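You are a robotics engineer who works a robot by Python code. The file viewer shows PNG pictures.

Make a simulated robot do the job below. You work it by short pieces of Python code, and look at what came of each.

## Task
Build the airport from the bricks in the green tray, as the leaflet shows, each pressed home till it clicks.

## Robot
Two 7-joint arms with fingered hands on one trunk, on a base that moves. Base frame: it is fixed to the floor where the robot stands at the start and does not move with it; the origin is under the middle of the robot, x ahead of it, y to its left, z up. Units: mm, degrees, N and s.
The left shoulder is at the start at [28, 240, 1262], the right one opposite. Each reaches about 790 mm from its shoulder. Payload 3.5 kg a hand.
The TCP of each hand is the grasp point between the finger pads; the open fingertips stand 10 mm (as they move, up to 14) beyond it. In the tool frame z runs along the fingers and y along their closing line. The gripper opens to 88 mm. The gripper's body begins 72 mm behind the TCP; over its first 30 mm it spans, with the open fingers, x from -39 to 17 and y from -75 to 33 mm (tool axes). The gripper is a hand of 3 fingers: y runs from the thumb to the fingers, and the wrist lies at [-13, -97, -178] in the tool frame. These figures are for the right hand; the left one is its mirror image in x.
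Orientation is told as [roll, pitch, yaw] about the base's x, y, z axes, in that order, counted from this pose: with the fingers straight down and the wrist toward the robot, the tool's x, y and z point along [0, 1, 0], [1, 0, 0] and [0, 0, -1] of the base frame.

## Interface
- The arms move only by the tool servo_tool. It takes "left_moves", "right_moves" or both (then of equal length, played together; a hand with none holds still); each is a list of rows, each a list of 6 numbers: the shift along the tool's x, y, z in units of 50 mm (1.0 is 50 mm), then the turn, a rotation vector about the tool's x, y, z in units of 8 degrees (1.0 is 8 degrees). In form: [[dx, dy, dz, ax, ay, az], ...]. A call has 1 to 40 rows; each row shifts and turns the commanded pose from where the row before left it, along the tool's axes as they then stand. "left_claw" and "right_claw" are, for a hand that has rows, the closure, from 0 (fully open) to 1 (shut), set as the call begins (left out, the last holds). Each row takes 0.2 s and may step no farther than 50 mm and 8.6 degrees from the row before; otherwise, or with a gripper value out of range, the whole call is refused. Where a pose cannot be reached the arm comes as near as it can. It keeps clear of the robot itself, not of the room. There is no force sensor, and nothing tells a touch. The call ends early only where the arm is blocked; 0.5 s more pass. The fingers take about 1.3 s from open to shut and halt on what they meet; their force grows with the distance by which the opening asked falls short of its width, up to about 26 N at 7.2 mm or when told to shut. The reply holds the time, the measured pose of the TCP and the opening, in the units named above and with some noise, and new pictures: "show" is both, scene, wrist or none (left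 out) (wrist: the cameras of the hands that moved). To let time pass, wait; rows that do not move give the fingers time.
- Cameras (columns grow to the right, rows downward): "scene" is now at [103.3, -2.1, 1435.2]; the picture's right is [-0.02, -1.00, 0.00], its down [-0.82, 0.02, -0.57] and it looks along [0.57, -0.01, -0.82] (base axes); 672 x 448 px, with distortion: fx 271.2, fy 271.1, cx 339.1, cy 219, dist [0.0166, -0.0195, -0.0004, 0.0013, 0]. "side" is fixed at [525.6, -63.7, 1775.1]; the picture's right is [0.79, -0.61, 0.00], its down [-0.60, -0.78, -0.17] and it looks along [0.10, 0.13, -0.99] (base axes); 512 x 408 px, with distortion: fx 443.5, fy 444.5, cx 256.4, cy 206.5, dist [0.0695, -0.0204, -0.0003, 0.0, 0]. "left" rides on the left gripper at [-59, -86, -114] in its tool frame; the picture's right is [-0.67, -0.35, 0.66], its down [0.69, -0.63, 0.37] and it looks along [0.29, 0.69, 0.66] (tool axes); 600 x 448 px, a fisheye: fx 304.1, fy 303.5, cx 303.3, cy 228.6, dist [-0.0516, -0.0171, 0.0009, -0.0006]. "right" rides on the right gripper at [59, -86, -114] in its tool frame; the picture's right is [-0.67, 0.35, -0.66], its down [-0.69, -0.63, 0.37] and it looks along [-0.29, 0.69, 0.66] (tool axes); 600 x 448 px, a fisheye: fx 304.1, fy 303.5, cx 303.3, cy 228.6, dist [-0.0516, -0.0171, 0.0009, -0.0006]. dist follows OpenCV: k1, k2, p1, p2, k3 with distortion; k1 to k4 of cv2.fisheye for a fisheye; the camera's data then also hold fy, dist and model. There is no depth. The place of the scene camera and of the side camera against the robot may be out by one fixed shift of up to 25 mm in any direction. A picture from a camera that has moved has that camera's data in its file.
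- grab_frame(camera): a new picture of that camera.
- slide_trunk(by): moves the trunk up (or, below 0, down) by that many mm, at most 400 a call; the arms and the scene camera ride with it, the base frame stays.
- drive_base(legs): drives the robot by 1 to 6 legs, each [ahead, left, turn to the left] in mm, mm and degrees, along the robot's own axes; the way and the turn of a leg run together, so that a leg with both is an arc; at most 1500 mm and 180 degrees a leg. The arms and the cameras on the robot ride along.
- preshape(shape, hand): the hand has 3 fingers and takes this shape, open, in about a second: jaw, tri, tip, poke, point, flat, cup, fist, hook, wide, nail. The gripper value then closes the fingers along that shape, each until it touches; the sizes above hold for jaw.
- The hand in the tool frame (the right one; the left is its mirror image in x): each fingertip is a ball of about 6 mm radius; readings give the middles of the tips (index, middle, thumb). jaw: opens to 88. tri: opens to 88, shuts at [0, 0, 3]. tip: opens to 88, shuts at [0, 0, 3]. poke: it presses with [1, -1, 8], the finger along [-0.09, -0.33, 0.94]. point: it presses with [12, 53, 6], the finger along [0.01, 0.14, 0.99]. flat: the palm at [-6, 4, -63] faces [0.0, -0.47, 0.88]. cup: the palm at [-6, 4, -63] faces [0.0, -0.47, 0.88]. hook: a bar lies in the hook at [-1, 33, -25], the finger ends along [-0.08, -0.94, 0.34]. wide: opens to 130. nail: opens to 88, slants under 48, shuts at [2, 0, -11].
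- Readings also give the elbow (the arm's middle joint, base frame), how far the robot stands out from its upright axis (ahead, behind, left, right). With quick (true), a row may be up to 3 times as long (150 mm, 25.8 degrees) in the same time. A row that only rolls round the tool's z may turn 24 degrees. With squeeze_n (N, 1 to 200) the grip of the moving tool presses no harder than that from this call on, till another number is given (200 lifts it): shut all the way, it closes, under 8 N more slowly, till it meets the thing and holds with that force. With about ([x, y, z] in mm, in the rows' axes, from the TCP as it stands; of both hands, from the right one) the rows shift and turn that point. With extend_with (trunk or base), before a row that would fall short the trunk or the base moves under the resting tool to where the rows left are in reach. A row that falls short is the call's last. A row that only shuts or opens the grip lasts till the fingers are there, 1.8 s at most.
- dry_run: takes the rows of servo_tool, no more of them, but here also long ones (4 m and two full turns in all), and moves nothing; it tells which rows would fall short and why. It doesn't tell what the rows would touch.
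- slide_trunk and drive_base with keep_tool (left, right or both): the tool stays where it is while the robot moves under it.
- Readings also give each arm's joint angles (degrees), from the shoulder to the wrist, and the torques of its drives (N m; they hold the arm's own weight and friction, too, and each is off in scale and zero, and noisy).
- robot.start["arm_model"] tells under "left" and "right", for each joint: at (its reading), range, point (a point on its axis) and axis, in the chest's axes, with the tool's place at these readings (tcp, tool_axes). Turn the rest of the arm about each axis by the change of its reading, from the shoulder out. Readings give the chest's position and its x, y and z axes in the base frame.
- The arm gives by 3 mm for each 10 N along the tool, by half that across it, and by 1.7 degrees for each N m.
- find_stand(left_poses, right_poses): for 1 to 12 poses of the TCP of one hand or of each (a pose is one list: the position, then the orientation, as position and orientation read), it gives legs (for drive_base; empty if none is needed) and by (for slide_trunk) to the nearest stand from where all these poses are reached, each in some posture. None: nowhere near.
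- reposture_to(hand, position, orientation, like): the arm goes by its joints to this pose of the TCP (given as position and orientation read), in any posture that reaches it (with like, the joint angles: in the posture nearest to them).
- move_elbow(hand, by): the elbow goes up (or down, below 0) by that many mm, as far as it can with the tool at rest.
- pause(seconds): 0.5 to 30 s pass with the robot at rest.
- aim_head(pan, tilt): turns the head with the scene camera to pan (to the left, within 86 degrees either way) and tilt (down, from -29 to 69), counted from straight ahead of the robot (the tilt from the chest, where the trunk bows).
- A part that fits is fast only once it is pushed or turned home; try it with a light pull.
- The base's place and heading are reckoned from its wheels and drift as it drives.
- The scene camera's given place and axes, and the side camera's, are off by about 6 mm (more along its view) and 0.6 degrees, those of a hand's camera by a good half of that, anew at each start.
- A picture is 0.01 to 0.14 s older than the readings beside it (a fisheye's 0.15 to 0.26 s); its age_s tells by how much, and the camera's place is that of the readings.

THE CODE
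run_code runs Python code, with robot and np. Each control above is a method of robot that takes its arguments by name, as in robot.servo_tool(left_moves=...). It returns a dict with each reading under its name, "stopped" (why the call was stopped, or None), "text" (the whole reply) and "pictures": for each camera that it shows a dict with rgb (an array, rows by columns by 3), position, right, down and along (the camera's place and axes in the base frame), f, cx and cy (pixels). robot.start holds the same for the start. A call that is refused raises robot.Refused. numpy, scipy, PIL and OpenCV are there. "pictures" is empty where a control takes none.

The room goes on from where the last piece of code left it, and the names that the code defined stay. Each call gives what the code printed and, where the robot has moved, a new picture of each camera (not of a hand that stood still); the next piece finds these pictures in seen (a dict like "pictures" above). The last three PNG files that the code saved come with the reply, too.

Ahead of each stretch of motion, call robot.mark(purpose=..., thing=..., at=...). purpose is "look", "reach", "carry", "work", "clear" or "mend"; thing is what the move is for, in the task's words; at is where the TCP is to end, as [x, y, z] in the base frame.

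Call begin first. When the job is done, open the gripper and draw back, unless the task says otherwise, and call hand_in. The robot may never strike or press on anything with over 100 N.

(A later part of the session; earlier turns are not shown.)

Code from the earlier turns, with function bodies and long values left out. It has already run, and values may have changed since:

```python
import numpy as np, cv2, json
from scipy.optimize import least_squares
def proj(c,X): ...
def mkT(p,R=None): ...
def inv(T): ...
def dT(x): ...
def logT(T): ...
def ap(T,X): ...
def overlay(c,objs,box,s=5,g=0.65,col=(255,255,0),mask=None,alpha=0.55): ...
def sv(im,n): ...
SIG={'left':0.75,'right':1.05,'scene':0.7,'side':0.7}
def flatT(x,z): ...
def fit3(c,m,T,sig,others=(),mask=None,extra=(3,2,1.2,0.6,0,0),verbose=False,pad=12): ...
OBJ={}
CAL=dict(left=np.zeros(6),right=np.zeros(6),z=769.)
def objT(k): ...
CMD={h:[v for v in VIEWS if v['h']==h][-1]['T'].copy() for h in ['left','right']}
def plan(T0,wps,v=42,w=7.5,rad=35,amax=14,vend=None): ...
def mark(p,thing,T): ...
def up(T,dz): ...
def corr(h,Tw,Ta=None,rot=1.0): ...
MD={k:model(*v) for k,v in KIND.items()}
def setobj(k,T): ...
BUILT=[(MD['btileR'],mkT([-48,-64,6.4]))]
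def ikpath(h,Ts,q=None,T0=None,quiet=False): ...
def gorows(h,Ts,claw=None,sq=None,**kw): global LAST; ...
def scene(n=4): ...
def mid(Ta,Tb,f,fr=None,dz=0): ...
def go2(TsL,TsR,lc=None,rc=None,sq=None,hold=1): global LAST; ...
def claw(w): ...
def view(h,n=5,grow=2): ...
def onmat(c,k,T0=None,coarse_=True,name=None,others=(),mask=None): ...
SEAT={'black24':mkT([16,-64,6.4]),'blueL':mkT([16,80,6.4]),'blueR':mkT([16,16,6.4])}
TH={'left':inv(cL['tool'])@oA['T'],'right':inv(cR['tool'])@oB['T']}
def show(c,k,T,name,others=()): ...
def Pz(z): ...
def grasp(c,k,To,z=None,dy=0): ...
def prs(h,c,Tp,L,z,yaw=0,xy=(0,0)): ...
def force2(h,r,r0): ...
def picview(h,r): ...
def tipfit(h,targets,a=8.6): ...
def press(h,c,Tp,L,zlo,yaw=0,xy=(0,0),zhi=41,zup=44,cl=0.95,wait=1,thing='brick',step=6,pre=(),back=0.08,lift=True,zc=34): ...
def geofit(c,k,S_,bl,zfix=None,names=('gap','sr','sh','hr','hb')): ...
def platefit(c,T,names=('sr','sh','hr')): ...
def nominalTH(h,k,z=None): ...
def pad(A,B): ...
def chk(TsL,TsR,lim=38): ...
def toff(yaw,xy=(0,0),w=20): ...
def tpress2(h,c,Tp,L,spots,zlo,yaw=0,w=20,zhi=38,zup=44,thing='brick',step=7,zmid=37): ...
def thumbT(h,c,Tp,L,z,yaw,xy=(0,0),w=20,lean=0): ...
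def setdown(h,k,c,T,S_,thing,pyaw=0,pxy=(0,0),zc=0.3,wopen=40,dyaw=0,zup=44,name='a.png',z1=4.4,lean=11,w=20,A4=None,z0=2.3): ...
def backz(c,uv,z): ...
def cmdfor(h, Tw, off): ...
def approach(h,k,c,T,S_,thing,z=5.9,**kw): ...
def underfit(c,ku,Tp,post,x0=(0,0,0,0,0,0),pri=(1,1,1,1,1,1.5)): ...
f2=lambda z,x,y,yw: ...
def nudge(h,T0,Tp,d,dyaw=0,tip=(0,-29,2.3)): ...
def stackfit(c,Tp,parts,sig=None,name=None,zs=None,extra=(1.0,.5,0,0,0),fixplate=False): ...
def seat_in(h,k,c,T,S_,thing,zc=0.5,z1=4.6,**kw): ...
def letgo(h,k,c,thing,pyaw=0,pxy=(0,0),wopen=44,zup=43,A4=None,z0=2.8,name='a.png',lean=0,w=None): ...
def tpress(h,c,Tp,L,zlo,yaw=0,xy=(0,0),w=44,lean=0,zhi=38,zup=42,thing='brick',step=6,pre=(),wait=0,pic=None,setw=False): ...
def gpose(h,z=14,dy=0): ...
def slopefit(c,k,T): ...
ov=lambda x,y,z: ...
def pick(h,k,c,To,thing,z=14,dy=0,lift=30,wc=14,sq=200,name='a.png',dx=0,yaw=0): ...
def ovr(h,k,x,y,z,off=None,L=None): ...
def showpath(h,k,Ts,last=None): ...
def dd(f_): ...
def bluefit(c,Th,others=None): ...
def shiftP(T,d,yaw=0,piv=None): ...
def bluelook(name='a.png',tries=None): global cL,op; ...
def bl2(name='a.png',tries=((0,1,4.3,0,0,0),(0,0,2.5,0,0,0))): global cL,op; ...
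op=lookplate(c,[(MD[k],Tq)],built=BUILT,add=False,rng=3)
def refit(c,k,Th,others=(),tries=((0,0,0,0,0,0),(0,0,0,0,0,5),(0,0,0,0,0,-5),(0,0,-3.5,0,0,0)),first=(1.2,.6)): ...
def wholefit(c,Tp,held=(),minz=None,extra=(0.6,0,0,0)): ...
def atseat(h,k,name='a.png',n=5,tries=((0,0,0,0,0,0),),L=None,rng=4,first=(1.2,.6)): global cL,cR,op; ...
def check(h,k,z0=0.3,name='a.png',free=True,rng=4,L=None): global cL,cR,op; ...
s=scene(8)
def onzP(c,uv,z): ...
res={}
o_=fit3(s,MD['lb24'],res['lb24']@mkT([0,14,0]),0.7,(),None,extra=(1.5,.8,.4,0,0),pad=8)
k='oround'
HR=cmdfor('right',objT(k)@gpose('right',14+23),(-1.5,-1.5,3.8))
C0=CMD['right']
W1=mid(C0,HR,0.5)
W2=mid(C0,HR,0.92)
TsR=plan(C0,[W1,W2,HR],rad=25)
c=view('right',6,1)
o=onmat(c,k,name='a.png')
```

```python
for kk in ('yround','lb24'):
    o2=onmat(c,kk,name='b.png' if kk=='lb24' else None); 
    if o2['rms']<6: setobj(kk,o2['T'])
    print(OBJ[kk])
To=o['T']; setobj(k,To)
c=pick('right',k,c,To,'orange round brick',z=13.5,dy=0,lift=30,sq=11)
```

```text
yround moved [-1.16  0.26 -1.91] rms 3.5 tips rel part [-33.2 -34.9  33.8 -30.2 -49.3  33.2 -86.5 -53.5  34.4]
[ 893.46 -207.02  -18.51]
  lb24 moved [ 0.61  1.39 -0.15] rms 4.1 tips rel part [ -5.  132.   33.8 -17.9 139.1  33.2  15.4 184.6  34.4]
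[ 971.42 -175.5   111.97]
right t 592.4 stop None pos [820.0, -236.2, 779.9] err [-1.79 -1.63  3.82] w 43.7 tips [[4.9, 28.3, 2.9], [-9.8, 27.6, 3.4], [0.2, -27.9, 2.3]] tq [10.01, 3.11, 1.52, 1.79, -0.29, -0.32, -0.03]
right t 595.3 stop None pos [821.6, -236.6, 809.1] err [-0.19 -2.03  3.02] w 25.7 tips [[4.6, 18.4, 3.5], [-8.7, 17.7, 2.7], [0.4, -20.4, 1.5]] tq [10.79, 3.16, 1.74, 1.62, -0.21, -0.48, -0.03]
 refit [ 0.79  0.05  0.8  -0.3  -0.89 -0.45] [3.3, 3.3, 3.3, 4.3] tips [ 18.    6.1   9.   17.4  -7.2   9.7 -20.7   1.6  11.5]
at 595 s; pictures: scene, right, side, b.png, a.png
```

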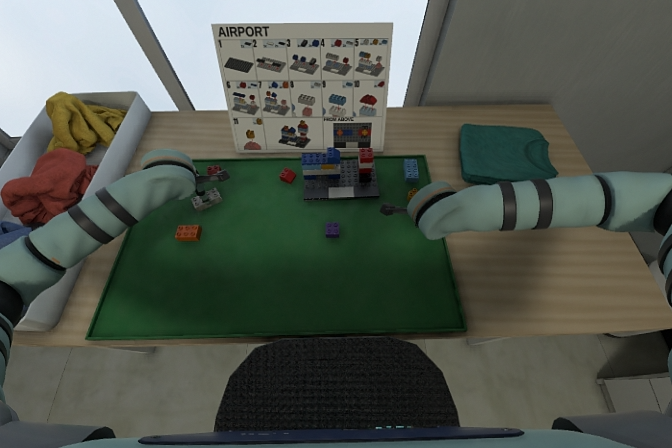

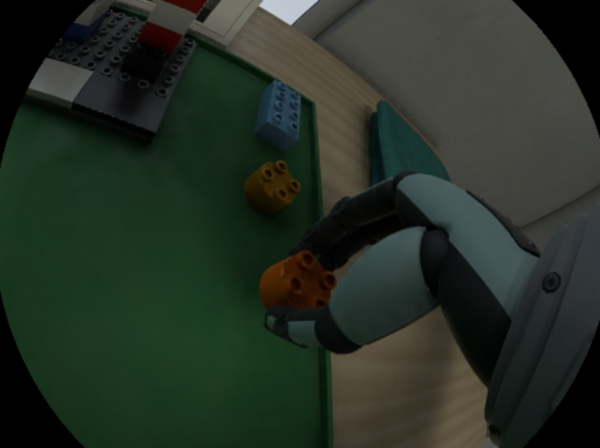

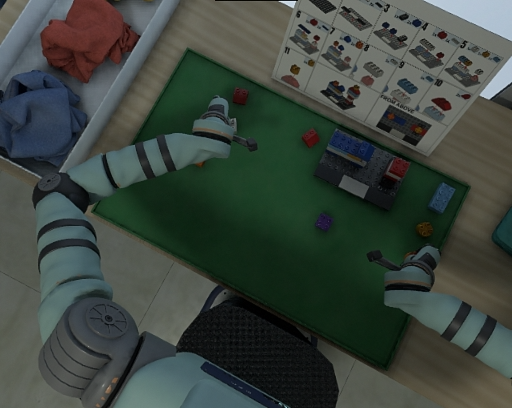

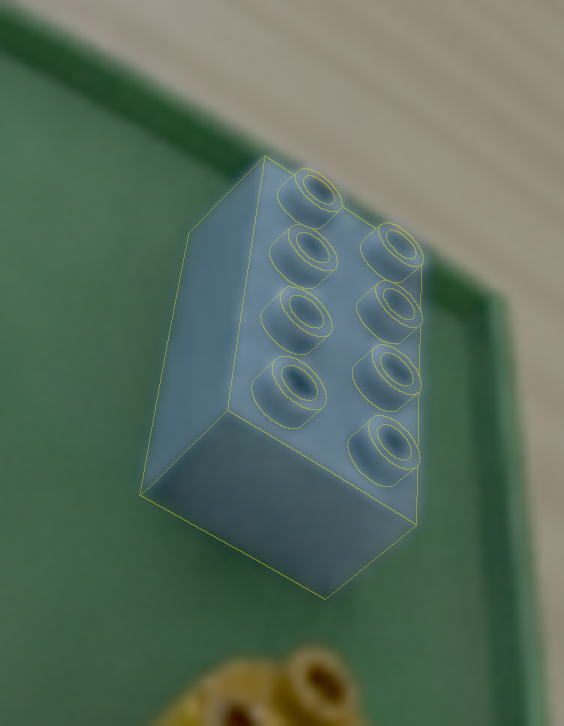

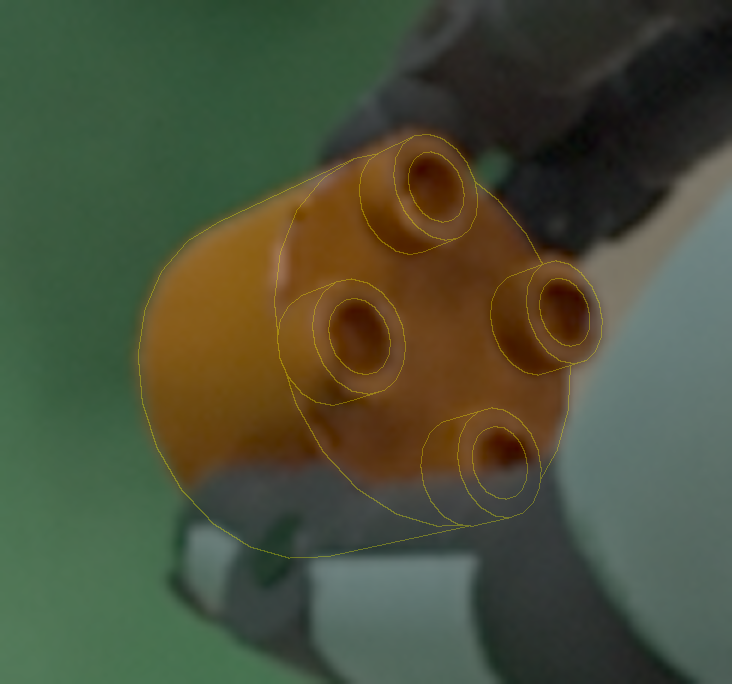

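```python
A=ovr('right',k,0,0,14); C0=CMD['right']
W1=mid(C0,A,0.1); W1[2,3]=C0[2,3]+22; W2=ovr('right',k,-66,-45,26); W3=ovr('right',k,-10,-3,24)
TsR=plan(C0,[W1,W2,W3,A],rad=20,v=38,amax=11,vend=9); showpath('right',k,TsR)
assert chk([CMD['left']],TsR)
mark('carry','orange round brick',A)
r=gorows('right',TsR+[A]*2,sq=9)
c,T,S_=atseat('right',k,tries=((0,0,0,0,0,0),(0,0,-2,0,0,0),(0,0,0,0,0,6),(0,0,0,0,0,-6)))
```

```text
[[-142, -172, 32], [-134, -160, 42], [-121, -137, 53], [-106, -105, 62], [-91, -72, 70], [-75, -39, 78], [-60, -7, 86], [-41, 23, 92], [-16, 43, 91], [3, 57, 90], [14, 63, 85], [18, 64, 81]]
clear [289. 278. 258. 231. 205. 180. 156. 133. 113. 101.  94.  92.]
['every row is in reach', 'left fingertips at the last pose, as now bent (base frame): [[698.0, 287.0, 801.0], [686.0, 296.0, 801.0], [663.0, 243.0, 801.0]]', 'right fingertips at the last pose, as now bent (base frame): [[873.0, 65.0, 860.0], [879.0, 52.0, 860.0], [841.0, 43.0, 861.0]]']
left minz [32. 32. 32. 32. 32. 32. 32. 32. 32. 32. 32. 32.]
right minz [35. 46. 57. 65. 73. 81. 89. 95. 94. 93. 88. 83.]
right t 598.8 stop None pos [859.3, 51.3, 861.5] err [-2.11 -2.48  2.12] w 25.0 tips [[4.6, 18.4, 3.5], [-9.7, 18.1, 2.9], [-0.1, -19.7, 1.4]] tq [14.63, 2.58, 1.95, 0.81, -0.15, -0.16, -0.05]
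 plate search [-2.   -0.5   0.25] [873.59 -14.   766.48   0.4   -0.87  26.26] rms 3.45
 whole [-0.25  0.16  0.01  0.02  1.13 -0.01] 3.1
 refit [-0.72 -0.12  0.09  0.53  0.95  2.19] [4.4, 4.4, 4.4, 4.4] tips [ 18.8   5.6   9.1  18.1  -8.6   9.8 -19.4   2.1  11.2]
 rel seat [ 0.36  0.03 11.9   0.47  0.59  2.62] | by hold [ 0.8   0.35 12.19 -0.05 -0.36  0.44]
at 599 s; pictures: scene, right, side, a.png
```

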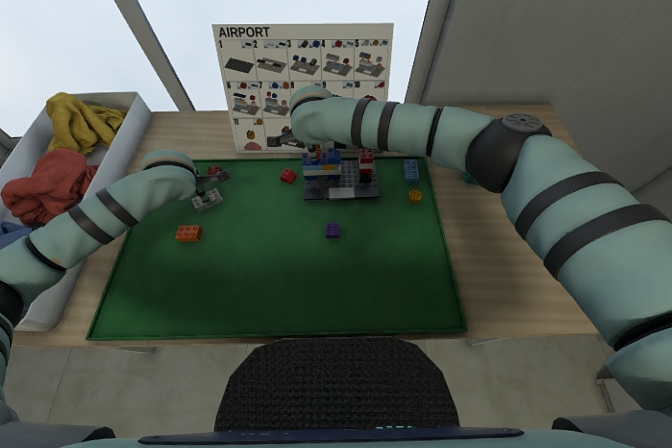

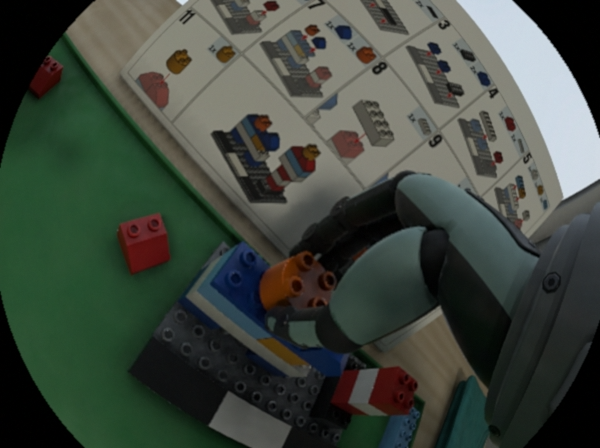

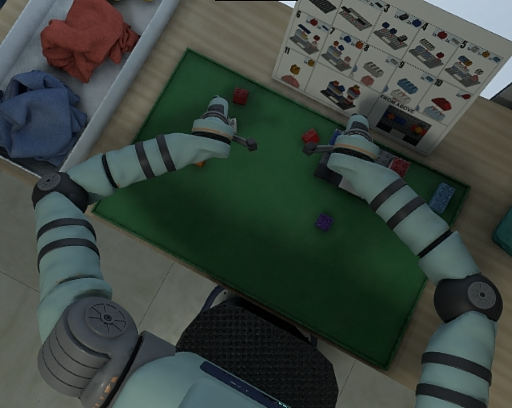

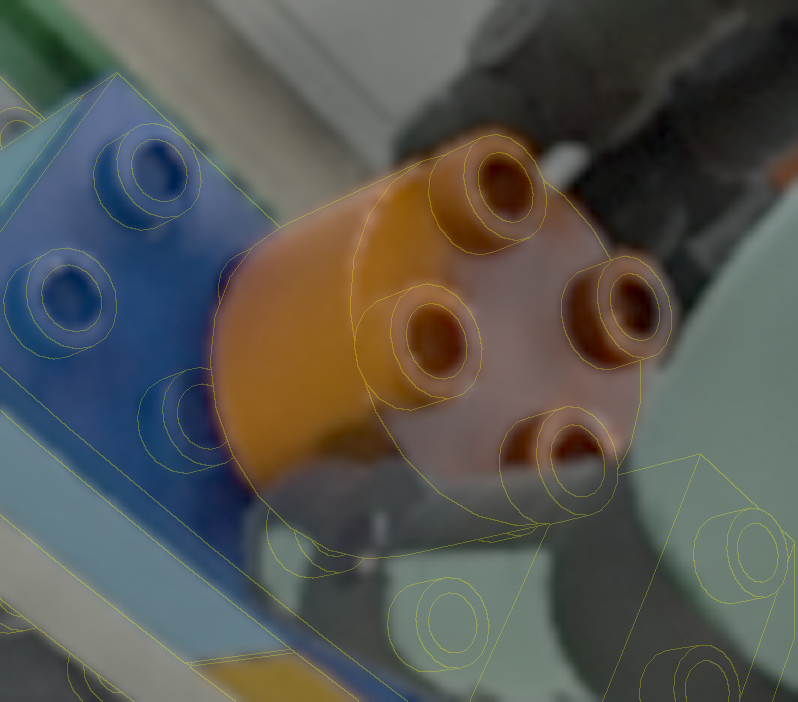

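```python
c,T,S_=approach('right',k,c,T@dT([0,0,0,-0.2,-0.4,-0.6]),S_,'orange round brick',z=5.8,n=8)
```

```text
right t 599.7 stop None pos [858.7, 50.9, 856.5] err [-2.36 -2.77  3.23] w 25.0 tips [[4.6, 18.4, 3.5], [-9.7, 18.1, 2.9], [-0.1, -19.7, 1.4]] tq [15.26, 2.07, 2.01, 0.53, -0.14, -0.27, -0.04]
 plate search [ 1.    1.   -0.75] [873.56 -13.41 765.63  -0.19   0.37  25.84] rms 3.13
 whole [-0.23  0.38  0.48  0.33 -0.01  0.03] 3.02
 refit [ 0.02 -0.03  0.07 -0.09 -0.12  0.02] [4.1] tips [ 18.5   5.9   9.4  17.8  -8.4  10.  -19.7   2.3  11.5]
 rel seat [-1.21 -0.55  6.93  0.29  0.15  0.59] | by hold [-1.23 -0.52  6.86  0.38  0.26  0.57]
at 600 s; pictures: scene, right, side, a.png
```

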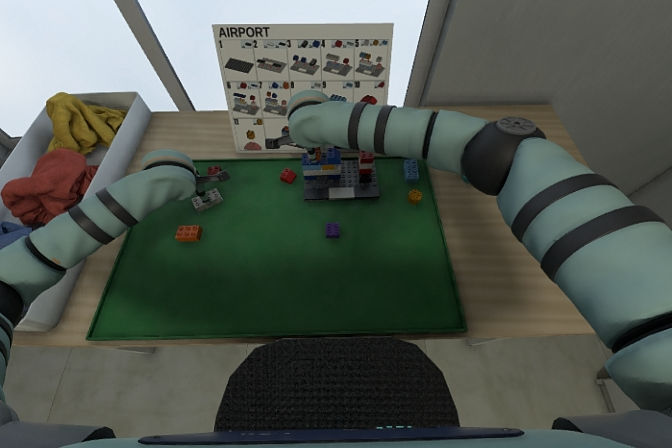

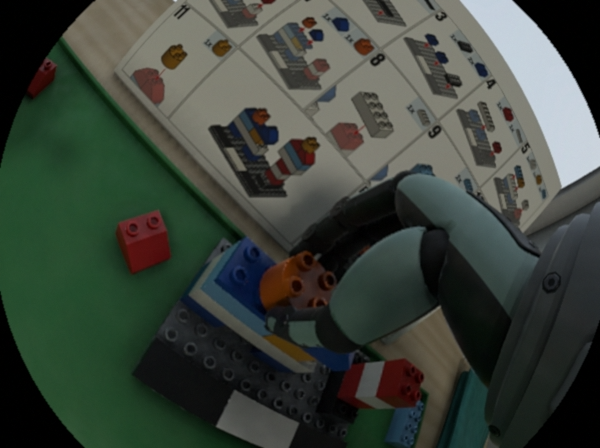

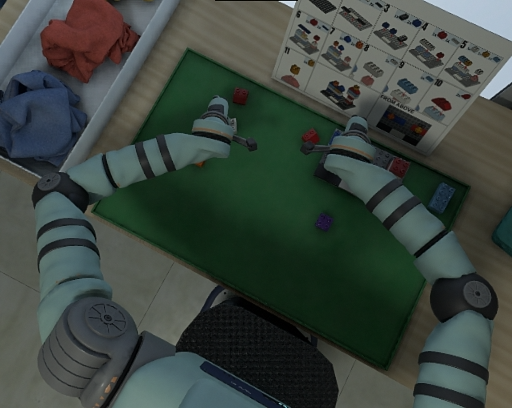

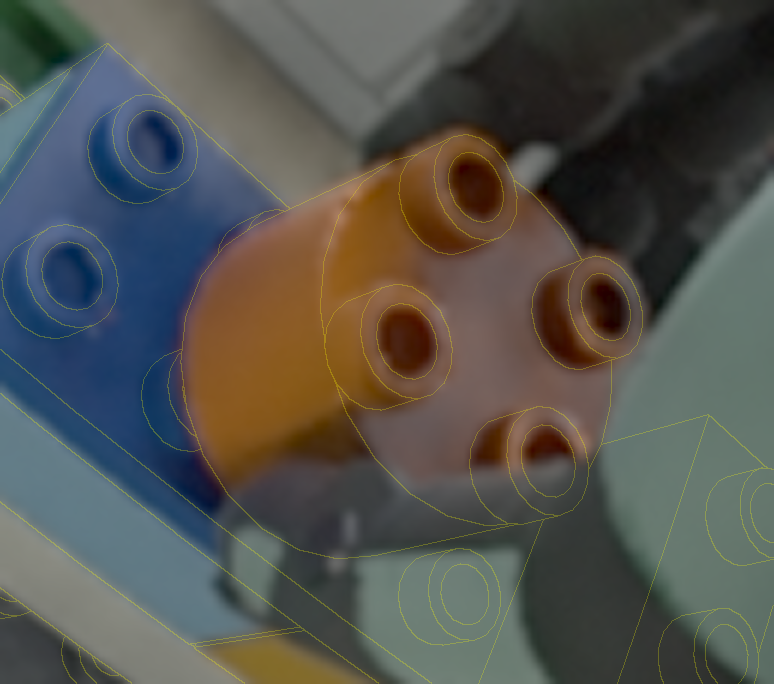

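```python
c,T,S_=seat_in('right',k,c,T,S_,'orange round brick',zc=0.8,tries=((0,0,0,0,0,0),(0,0,1.5,0,0,0)))
```

```text
right t 600.7 stop None pos [860.3, 53.2, 850.8] err [-1.52 -1.55  3.67] w 25.4 tips [[4.6, 18.4, 3.5], [-9.7, 18.1, 2.9], [-0.7, -20.1, 2.2]] tq [13.07, 1.58, 1.24, 0.62, 0.12, -0.06, -0.07]
 set force [-0.7 -1.1  4.1]
 plate search [2.  0.  0.5] [874.44 -12.99 766.05   0.09  -0.4   26.4 ] rms 2.9
 whole [-0.2   0.15  0.07  0.15  0.65 -0.04] 2.92
 refit [0.28 0.32 0.43 0.53 0.02 0.28] [4.3, 4.2] tips [ 18.3   5.5   8.9  17.5  -8.7   9.7 -20.4   1.6  10.3]
 rel seat [ 0.56  0.35  2.98  0.27  0.3  -0.13] | by hold [ 0.41 -0.08  2.36 -0.26  0.28 -0.4 ]
at 601 s; pictures: scene, right, side, a.png
```

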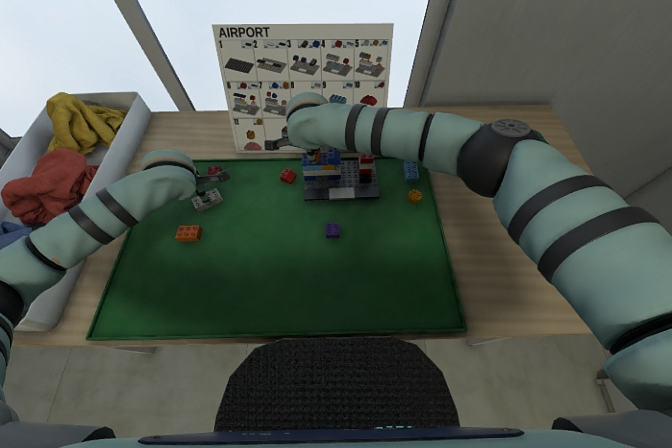

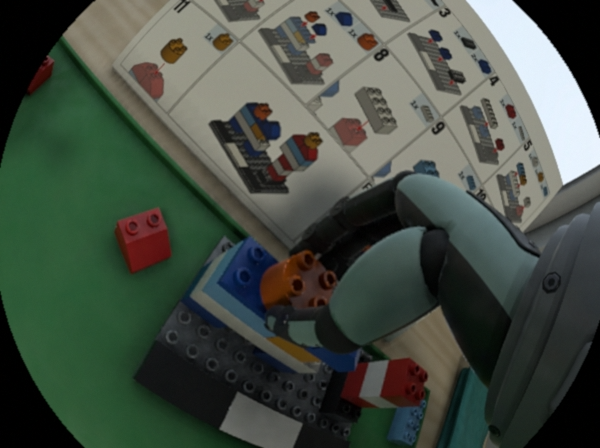

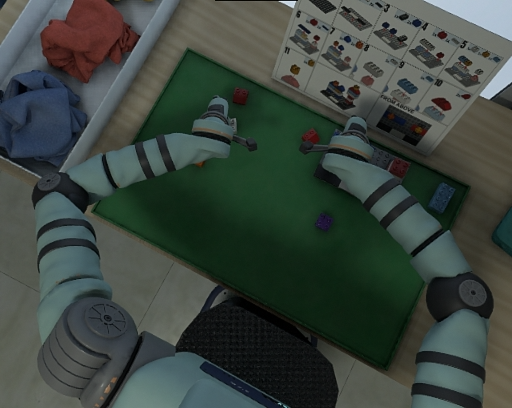

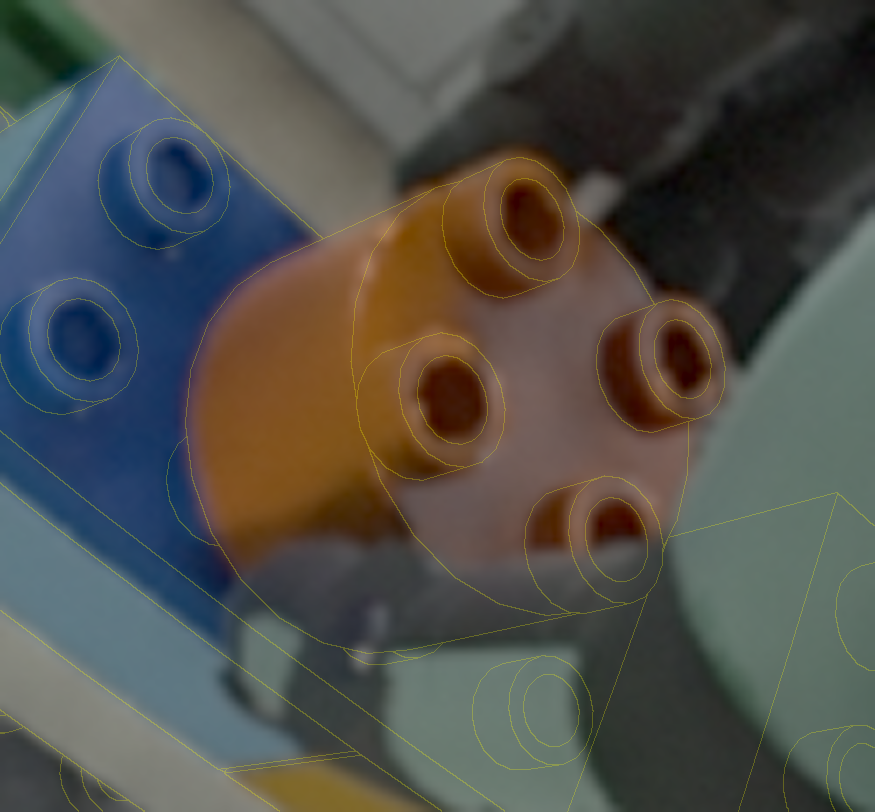

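```python
c,o=letgo('right',k,c,'orange round brick',0,(0,0),zup=42)
```

```text
right t 602.5 stop None pos [886.5, 64.3, 878.0] err [-2.08 -1.61  4.29] w 42.5 tips [[5.9, 27.5, 2.9], [-9.2, 27.4, 4.4], [-0.2, -27.7, 3.3]] tq [14.97, 2.75, 1.44, 0.77, -0.26, -0.06, 0.0]
 plate search [-0.5   0.    1.25] [873.22 -13.12 767.16   0.31   0.36  26.34] rms 3.1
 whole [ 0.06 -0.21 -0.22 -0.24 -0.1  -0.05] 3.13
 free fit [-0.83  0.75  5.25 -0.98  1.2  -0.53] 4.65
 on seat [-0.02  0.02  3.54 -0.82  0.83 -0.2 ] rms 4.91
 thumb [ 2.5  0.5 37.7]
at 603 s; pictures: scene, right, side, a.png
```

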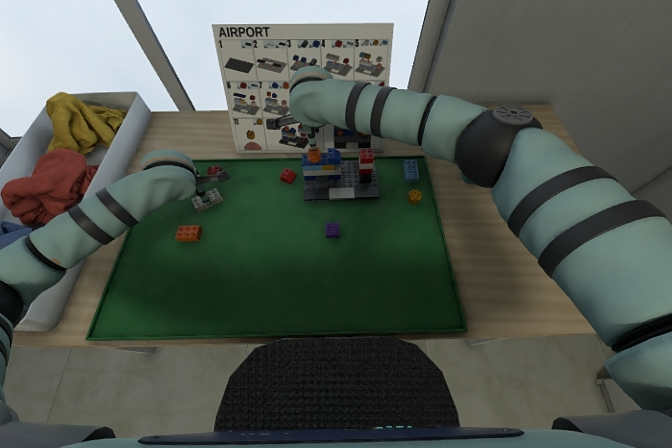

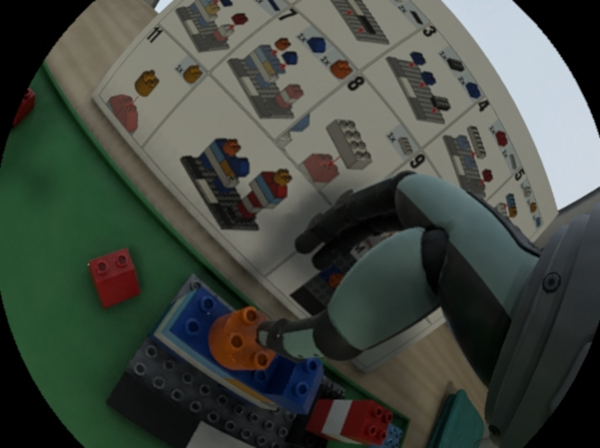

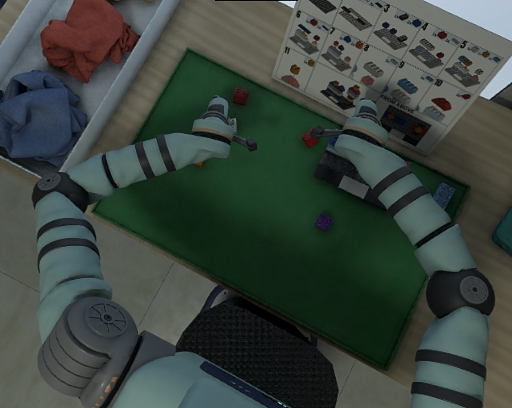

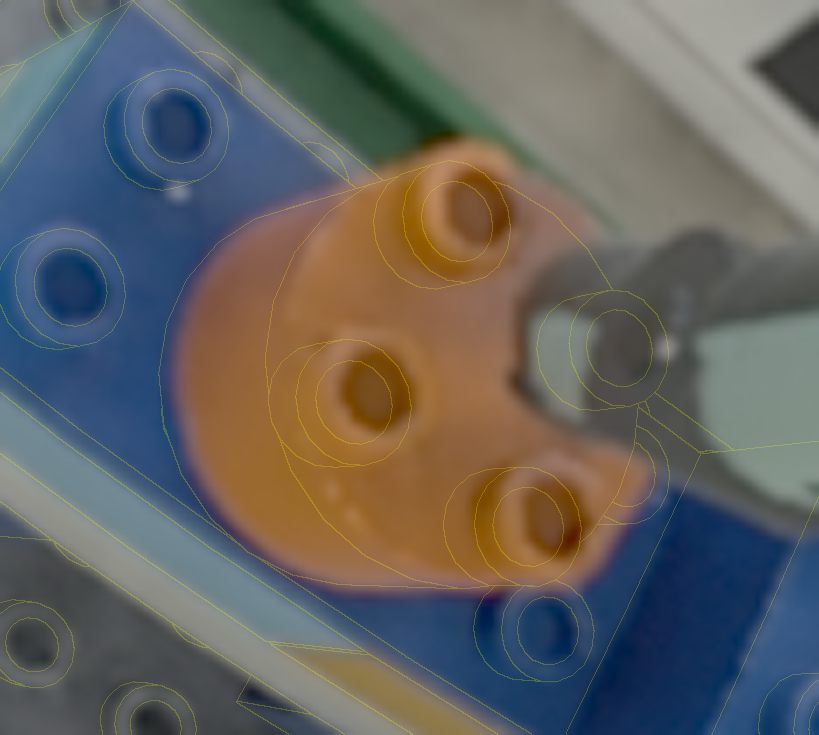

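```python
r0,r1=tpress('right',c,op['T'],SEAT[k],11,0,(-0.3,0),zhi=37,zup=42,thing='orange round brick')
c,o=check('right',k,0.5)
```

```text
right t 604.1 stop None pos [885.0, 64.3, 863.2] err [-2.84 -0.33 19.53] w 43.7 tips [[5.9, 27.5, 2.9], [-9.2, 27.4, 4.4], [-1.2, -28.1, 1.8]] tq [-4.84, -1.25, -4.73, -0.66, 1.82, -0.83, -0.32]
right t 605.4 stop None pos [885.3, 63.8, 878.9] err [-2.54 -0.83  4.23] w 43.7 tips [[5.9, 27.5, 2.9], [-9.2, 27.4, 4.4], [0.7, -28.4, 2.9]] tq [15.19, 2.99, 1.58, 0.87, -0.24, -0.2, -0.01]
 press force [ 0.1 -0.1 32. ] thumb over seat [ 0.4 -0.5 24.5]
 plate search [1.5 0.5 0.5] [873.39 -12.76 766.93   0.19  -0.11  26.28] rms 3.14
 whole [ 0.04 -0.11 -0.1  -0.12  0.39 -0.  ] 3.12
 free fit [-0.56  0.65  2.25 -0.75 -0.61 -0.16] 4.81
 on seat [-0.01  0.02  1.1  -0.96 -0.95 -0.12] rms 4.94
 thumb [-0.   1.  39.9]
at 605 s; pictures: scene, side, a.png
```

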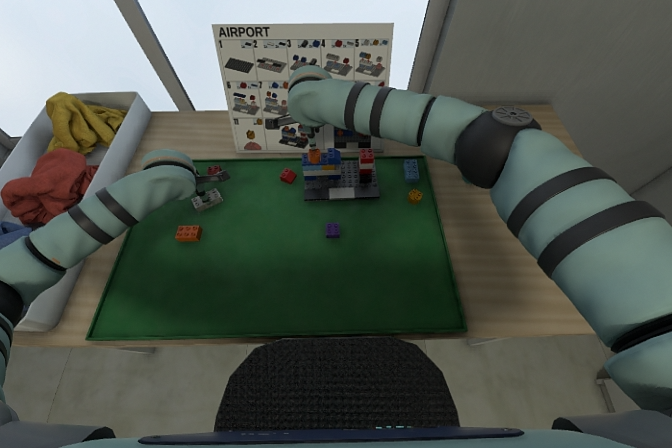

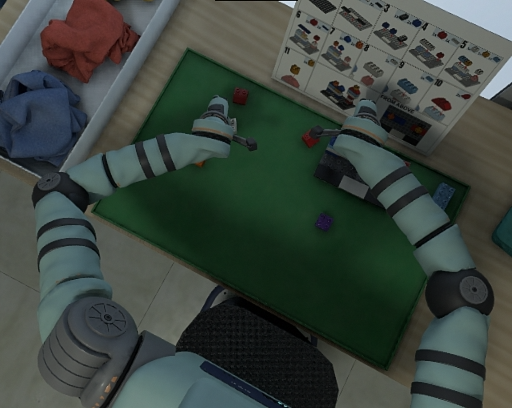

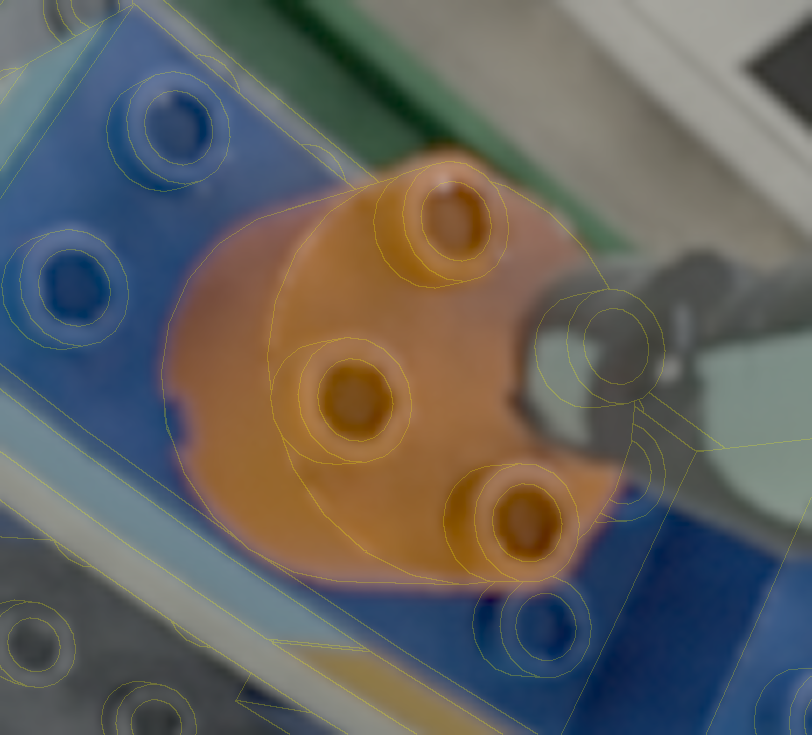

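```python
BUILT.append((MD['oround'],SEAT['oround']))
cl=view('left',6,1); oW=onmat(cl,'w24',coarse_=False); setobj('w24',oW['T']); cL=cl
GW_=oW['T']@gpose('left',13.5); GW=corr('left',GW_,Ta=cl['tool'])
TsL=plan(CMD['left'],[up(GW,10),GW],rad=5,amax=8)
HR=cmdfor('right',objT('lb24')@gpose('right',14+23),(-1.5,-1.5,3.8))
C0=CMD['right']; W1=mid(C0,HR,0.66); W1[2,3]=C0[2,3]+4; W2=mid(C0,HR,0.95); W2[2,3]=HR[2,3]+22
TsR=plan(C0,[W1,W2,HR],rad=22)
print([np.round(ap(inv(objT('plate'))@T_,[0,0,0])).astype(int).tolist() for T_ in TsR])
print(chk(TsL,TsR)); ikpath('right',TsR)
```

```text
w24 moved [ 0.08  0.61 -0.05] rms 4.5 tips rel part [ 30.6  -7.   33.1  30.9   7.6  33.5 -25.9  -2.   32.7]
[[47, 58, 109], [45, 47, 109], [43, 29, 109], [40, 8, 110], [38, -12, 110], [35, -32, 111], [33, -53, 111], [30, -73, 112], [28, -93, 112], [25, -114, 104], [23, -134, 88], [21, -154, 72], [18, -172, 56], [17, -184, 41], [16, -188, 33]]
clear [114. 133. 158. 185. 214. 245. 276. 290. 301. 313. 329. 346. 363. 376. 382.]
['every row is in reach', 'left fingertips at the last pose, as now bent (base frame): [[696.0, 285.0, 778.0], [685.0, 295.0, 778.0], [661.0, 242.0, 778.0]]', 'right fingertips at the last pose, as now bent (base frame): [[954.0, -152.0, 799.0], [967.0, -146.0, 798.0], [981.0, -202.0, 799.0]]']
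left minz [26. 13.  8.  8.  8.  8.  8.  8.  8.  8.  8.  8.  8.  8.  8.]
right minz [ 99. 100. 100. 101. 101. 102. 102. 103. 103.  95.  79.  63.  47.  32.  24.]
True
right q [ 68.  32. -54.  30. 133. -85. -66.] e 0.1 max 0.1 elbow uvz [ 544. -674. 1059.] wrist [ 819. -660.  977.]
at 605 s; pictures: scene, side
```

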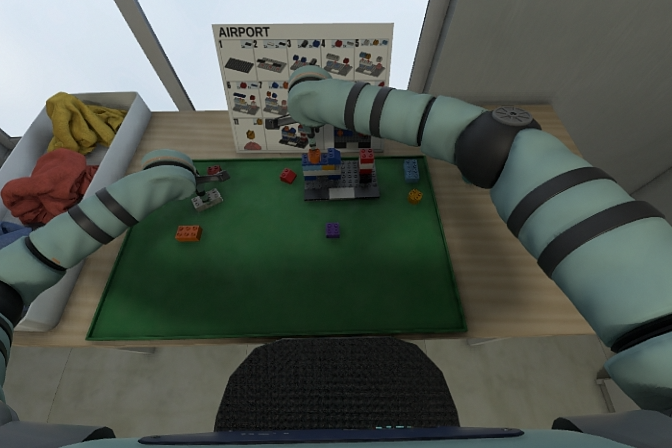

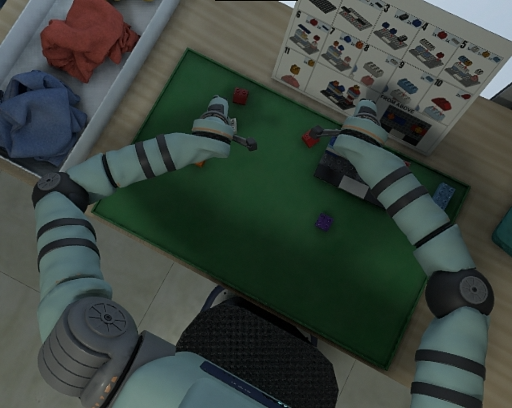

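```python
mark('reach','white 2x4 brick',GW)
TsL2=[CMD['left']]*(len(TsR)-len(TsL)-1)+TsL
r=go2(TsL2,TsR,hold=2)
cr=view('right',6,1); oLB=onmat(cr,'lb24',name='b.png'); cR=cr
cl=view('left',5,1); oW=onmat(cl,'w24',coarse_=False,name='a.png'); cL=cl
```

```text
left t 609.7 stop None pos [677.5, 266.9, 779.1] err [ 1.2   0.06 -4.84] w 42.2 elb [331.3, 249.5, 1000.0] q [34.5, 52.5, -42.1, 98.8, 47.0, -90.3, 105.9]
right t 609.7 stop None pos [969.2, -175.7, 800.3] err [-2.21 -1.41  1.04] w 43.7 elb [774.2, -404.0, 1058.5] q [66.1, 33.1, -51.7, 34.1, 130.8, -84.8, -63.6]
  lb24 moved [-0.96 -0.96  0.02] rms 3.4 tips rel part [ 29.5   8.2  31.7  29.4  -6.9  30.3 -26.4   2.9  31.4]
  w24 moved [-0.27  1.2   0.1 ] rms 4.7 tips rel part [ 28.6  -6.3  10.6  28.9   8.3  11.1 -27.9  -1.4  10.7]
at 610 s; pictures: scene, right, left, side, b.png, a.png
```

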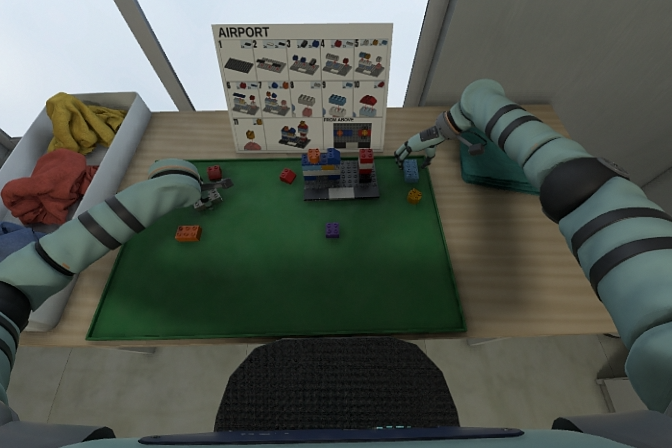

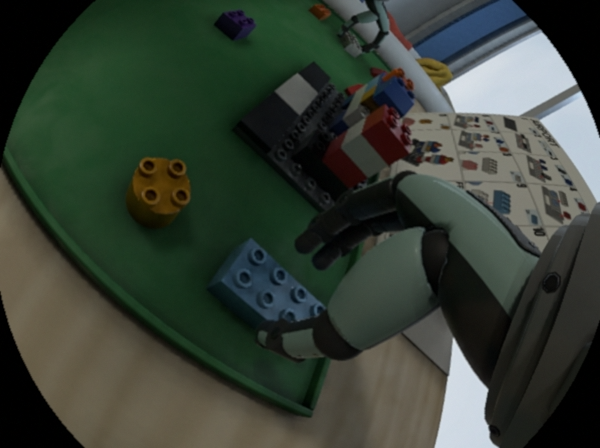

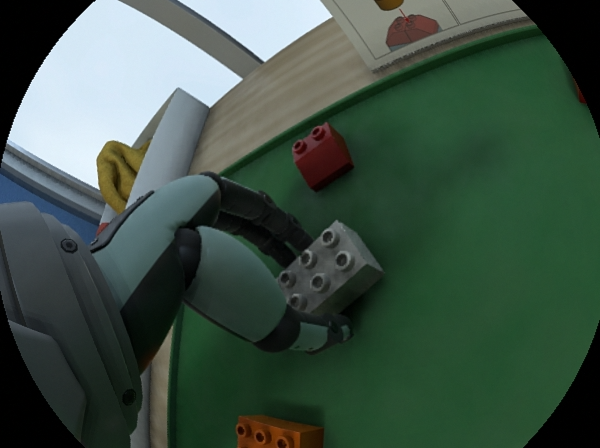

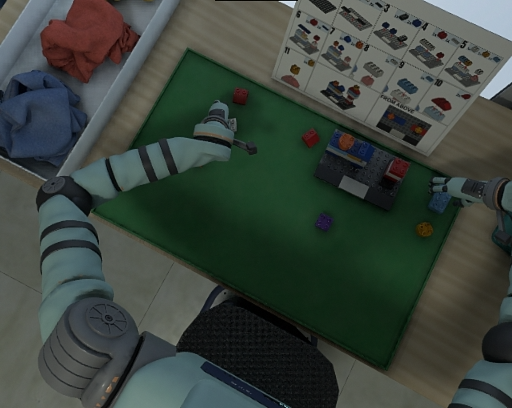

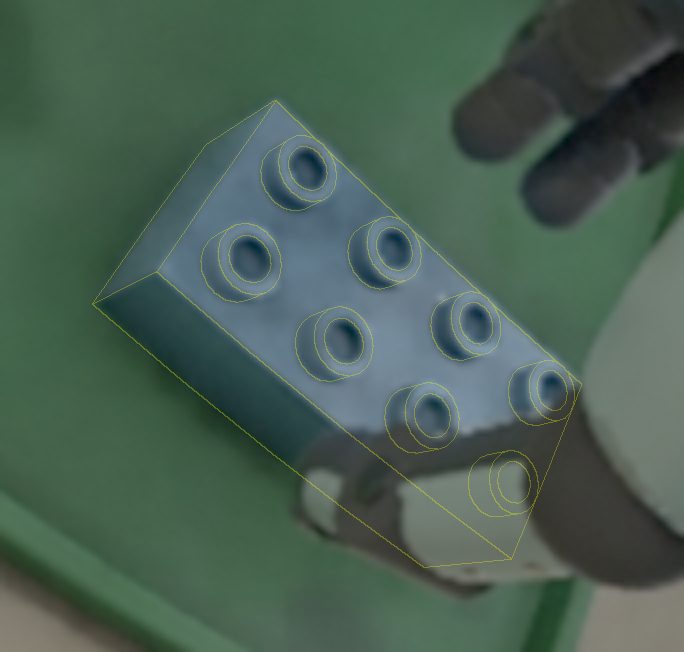

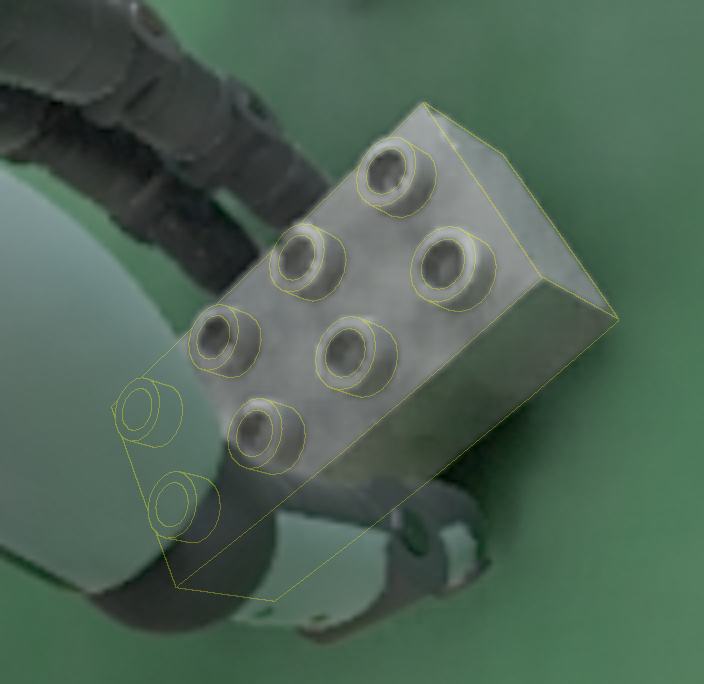

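```python
setobj('lb24',oLB['T'])
o_=stackfit(cr,objT('plate'),['oround'],name='b.png')
k='w24'; To=oW['T']; setobj(k,To)
G2=CMD['left'].copy(); mark('carry','white 2x4 brick',up(G2,32))
TH['left']=inv(cL['tool'])@To
r=gorows('left',[G2]*5+plan(G2,[up(G2,32)],v=16,amax=8)+[up(G2,32)]*2,claw=claw(14),sq=12)
c=view('left',4,1); Tb=refit(c,k,TH['left'],tries=((0,0,0,0,0,0),(0,0,-3,0,0,0))); TH['left']=inv(c['tool'])@Tb; show(c,k,Tb,'a.png')
```

```text
stack [ 0.01 -0.56 -0.15 -0.1   0.03  0.17] {'oround': np.float64(0.03)} sd [0.18] 4.12
left t 612.6 stop None pos [677.9, 266.0, 814.2] err [ 1.6  -0.84 -1.74] w 27.8 tips [[-5.6, 18.8, 2.7], [9.2, 19.8, 2.5], [-0.4, -20.3, 2.3]] tq [10.3, 10.32, 3.92, 3.75, -0.35, 0.02, -0.03]
 refit [ 0.87 -0.01  0.03 -0.97 -0.68  0.21] [4.1, 8.9] tips [ 19.1  -7.5  10.8  20.1   7.3  11.3 -20.   -2.2  11.7]
at 613 s; pictures: scene, left, side, b.png, a.png
```

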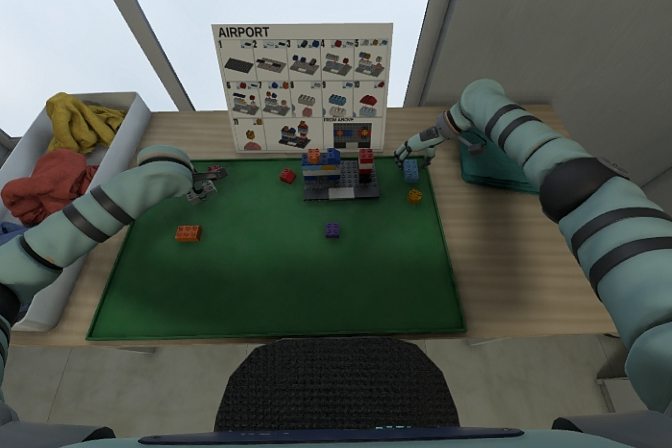

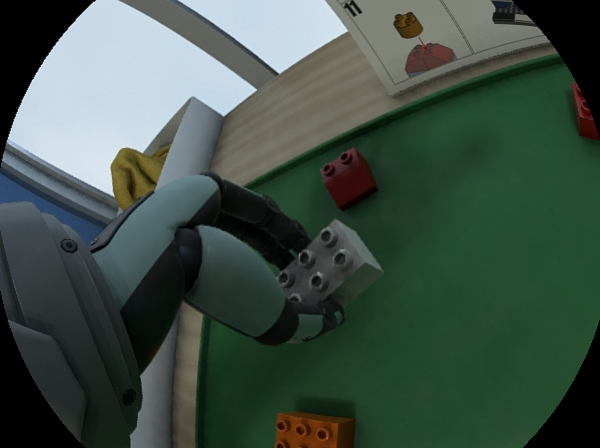

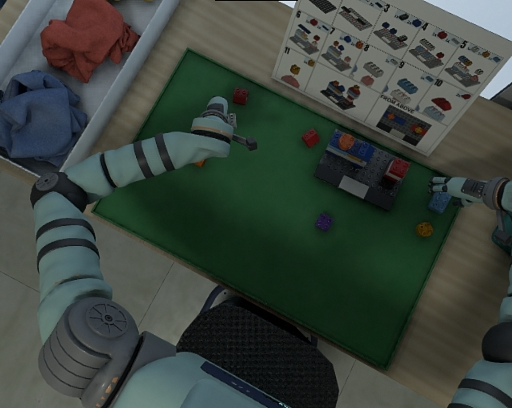

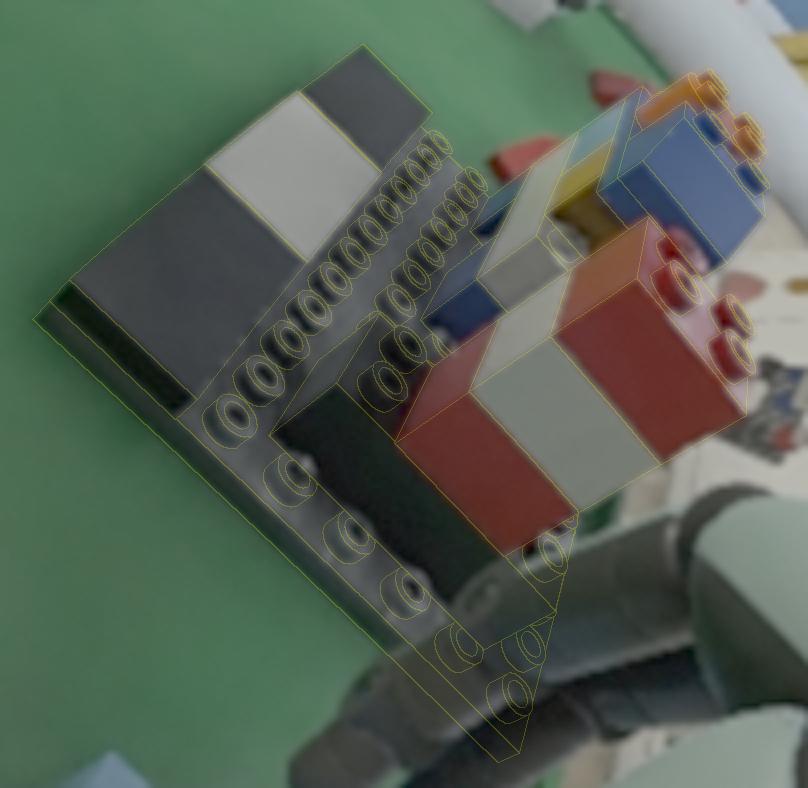

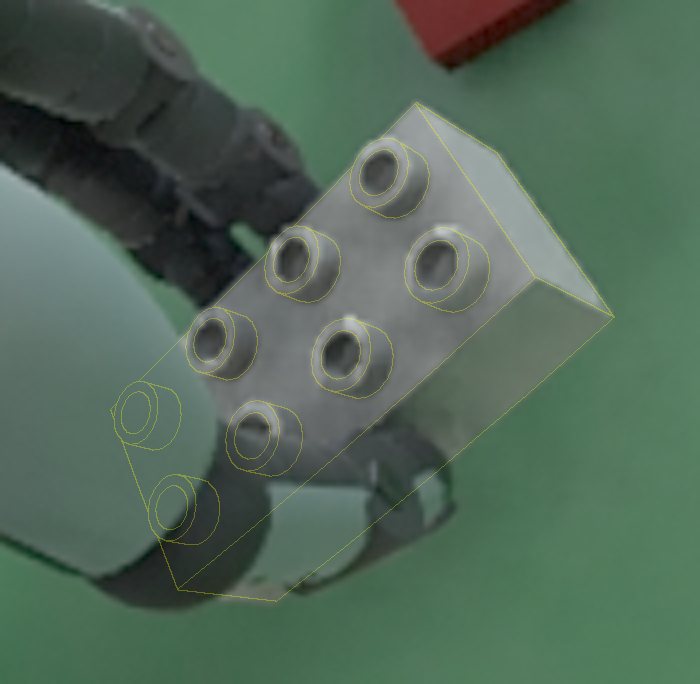

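```python
A=ovr('left',k,0,0,14,off=(-0.5,-1.8,-1.5)); C0=CMD['left']
W1=mid(C0,A,0.1); W1[2,3]=C0[2,3]+25; W2=ovr('left',k,-66,165,26); W3=ovr('left',k,-56,50,26); W4=ovr('left',k,-8,3,25)
TsL=plan(C0,[W1,W2,W3,W4,A],rad=22,v=40,amax=11,vend=9); showpath('left',k,TsL)
ok=chk(TsL,[CMD['right']]); ikpath('left',TsL)
assert ok
mark('carry','white 2x4 brick',A)
r=gorows('left',TsL+[A]*2,sq=10)
c,T,S_=atseat('left',k,tries=((0,0,0,0,0,0),(0,0,-2,0,0,0)))
```

```text
[[-53, 333, 40], [-50, 318, 50], [-48, 292, 62], [-47, 254, 72], [-48, 216, 82], [-48, 178, 91], [-49, 140, 101], [-48, 101, 109], [-46, 62, 110], [-42, 23, 110], [-34, -14, 110], [-14, -38, 110], [3, -54, 108], [13, -61, 103], [17, -63, 99]]
clear [383. 370. 349. 322. 296. 273. 253. 233. 200. 164. 129. 108.  91.  84.  83.]
['every row is in reach', 'left fingertips at the last pose, as now bent (base frame): [[937.0, -61.0, 874.0], [932.0, -48.0, 874.0], [900.0, -74.0, 875.0]]', 'right fingertips at the last pose, as now bent (base frame): [[954.0, -152.0, 799.0], [967.0, -146.0, 798.0], [981.0, -202.0, 799.0]]']
left minz [ 44.  54.  66.  76.  86.  95. 105. 113. 114. 114. 114. 114. 112. 108. 103.]
right minz [24. 24. 24. 24. 24. 24. 24. 24. 24. 24. 24. 24. 24. 24. 24.]
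left q [ 76.   3. -55.  54.  52. -90.  91.] e 0.0 max 0.2 elbow uvz [ 544. -199. 1061.] wrist [ 713. -432. 1058.]
left t 616.9 stop None pos [917.6, -65.5, 876.8] err [-0.15 -2.58 -1.78] w 25.9 tips [[-4.5, 19.5, 4.1], [10.1, 18.8, 2.9], [-0.1, -20.7, 1.9]] tq [15.04, 1.43, 2.91, 3.7, -0.33, 0.14, -0.04]
 plate search [ 1.    0.   -0.25] [873.18 -12.8  766.48   0.09  -0.44  26.22] rms 4.02
 whole [-0.13 -0.08 -0.   -0.    0.68  0.07] 4.04
 refit [-0.68 -0.21  0.12  1.4   1.03  1.82] [5.1, 5.1] tips [ 20.   -6.5   9.9  19.8   8.1  10.9 -20.   -0.8  11.7]
 rel seat [-0.19 -0.74 12.6   1.37 -0.05  1.78] | by hold [ 0.24 -0.71 12.83 -0.01 -1.08 -0.05]
at 617 s; pictures: scene, left, side, a.png
```

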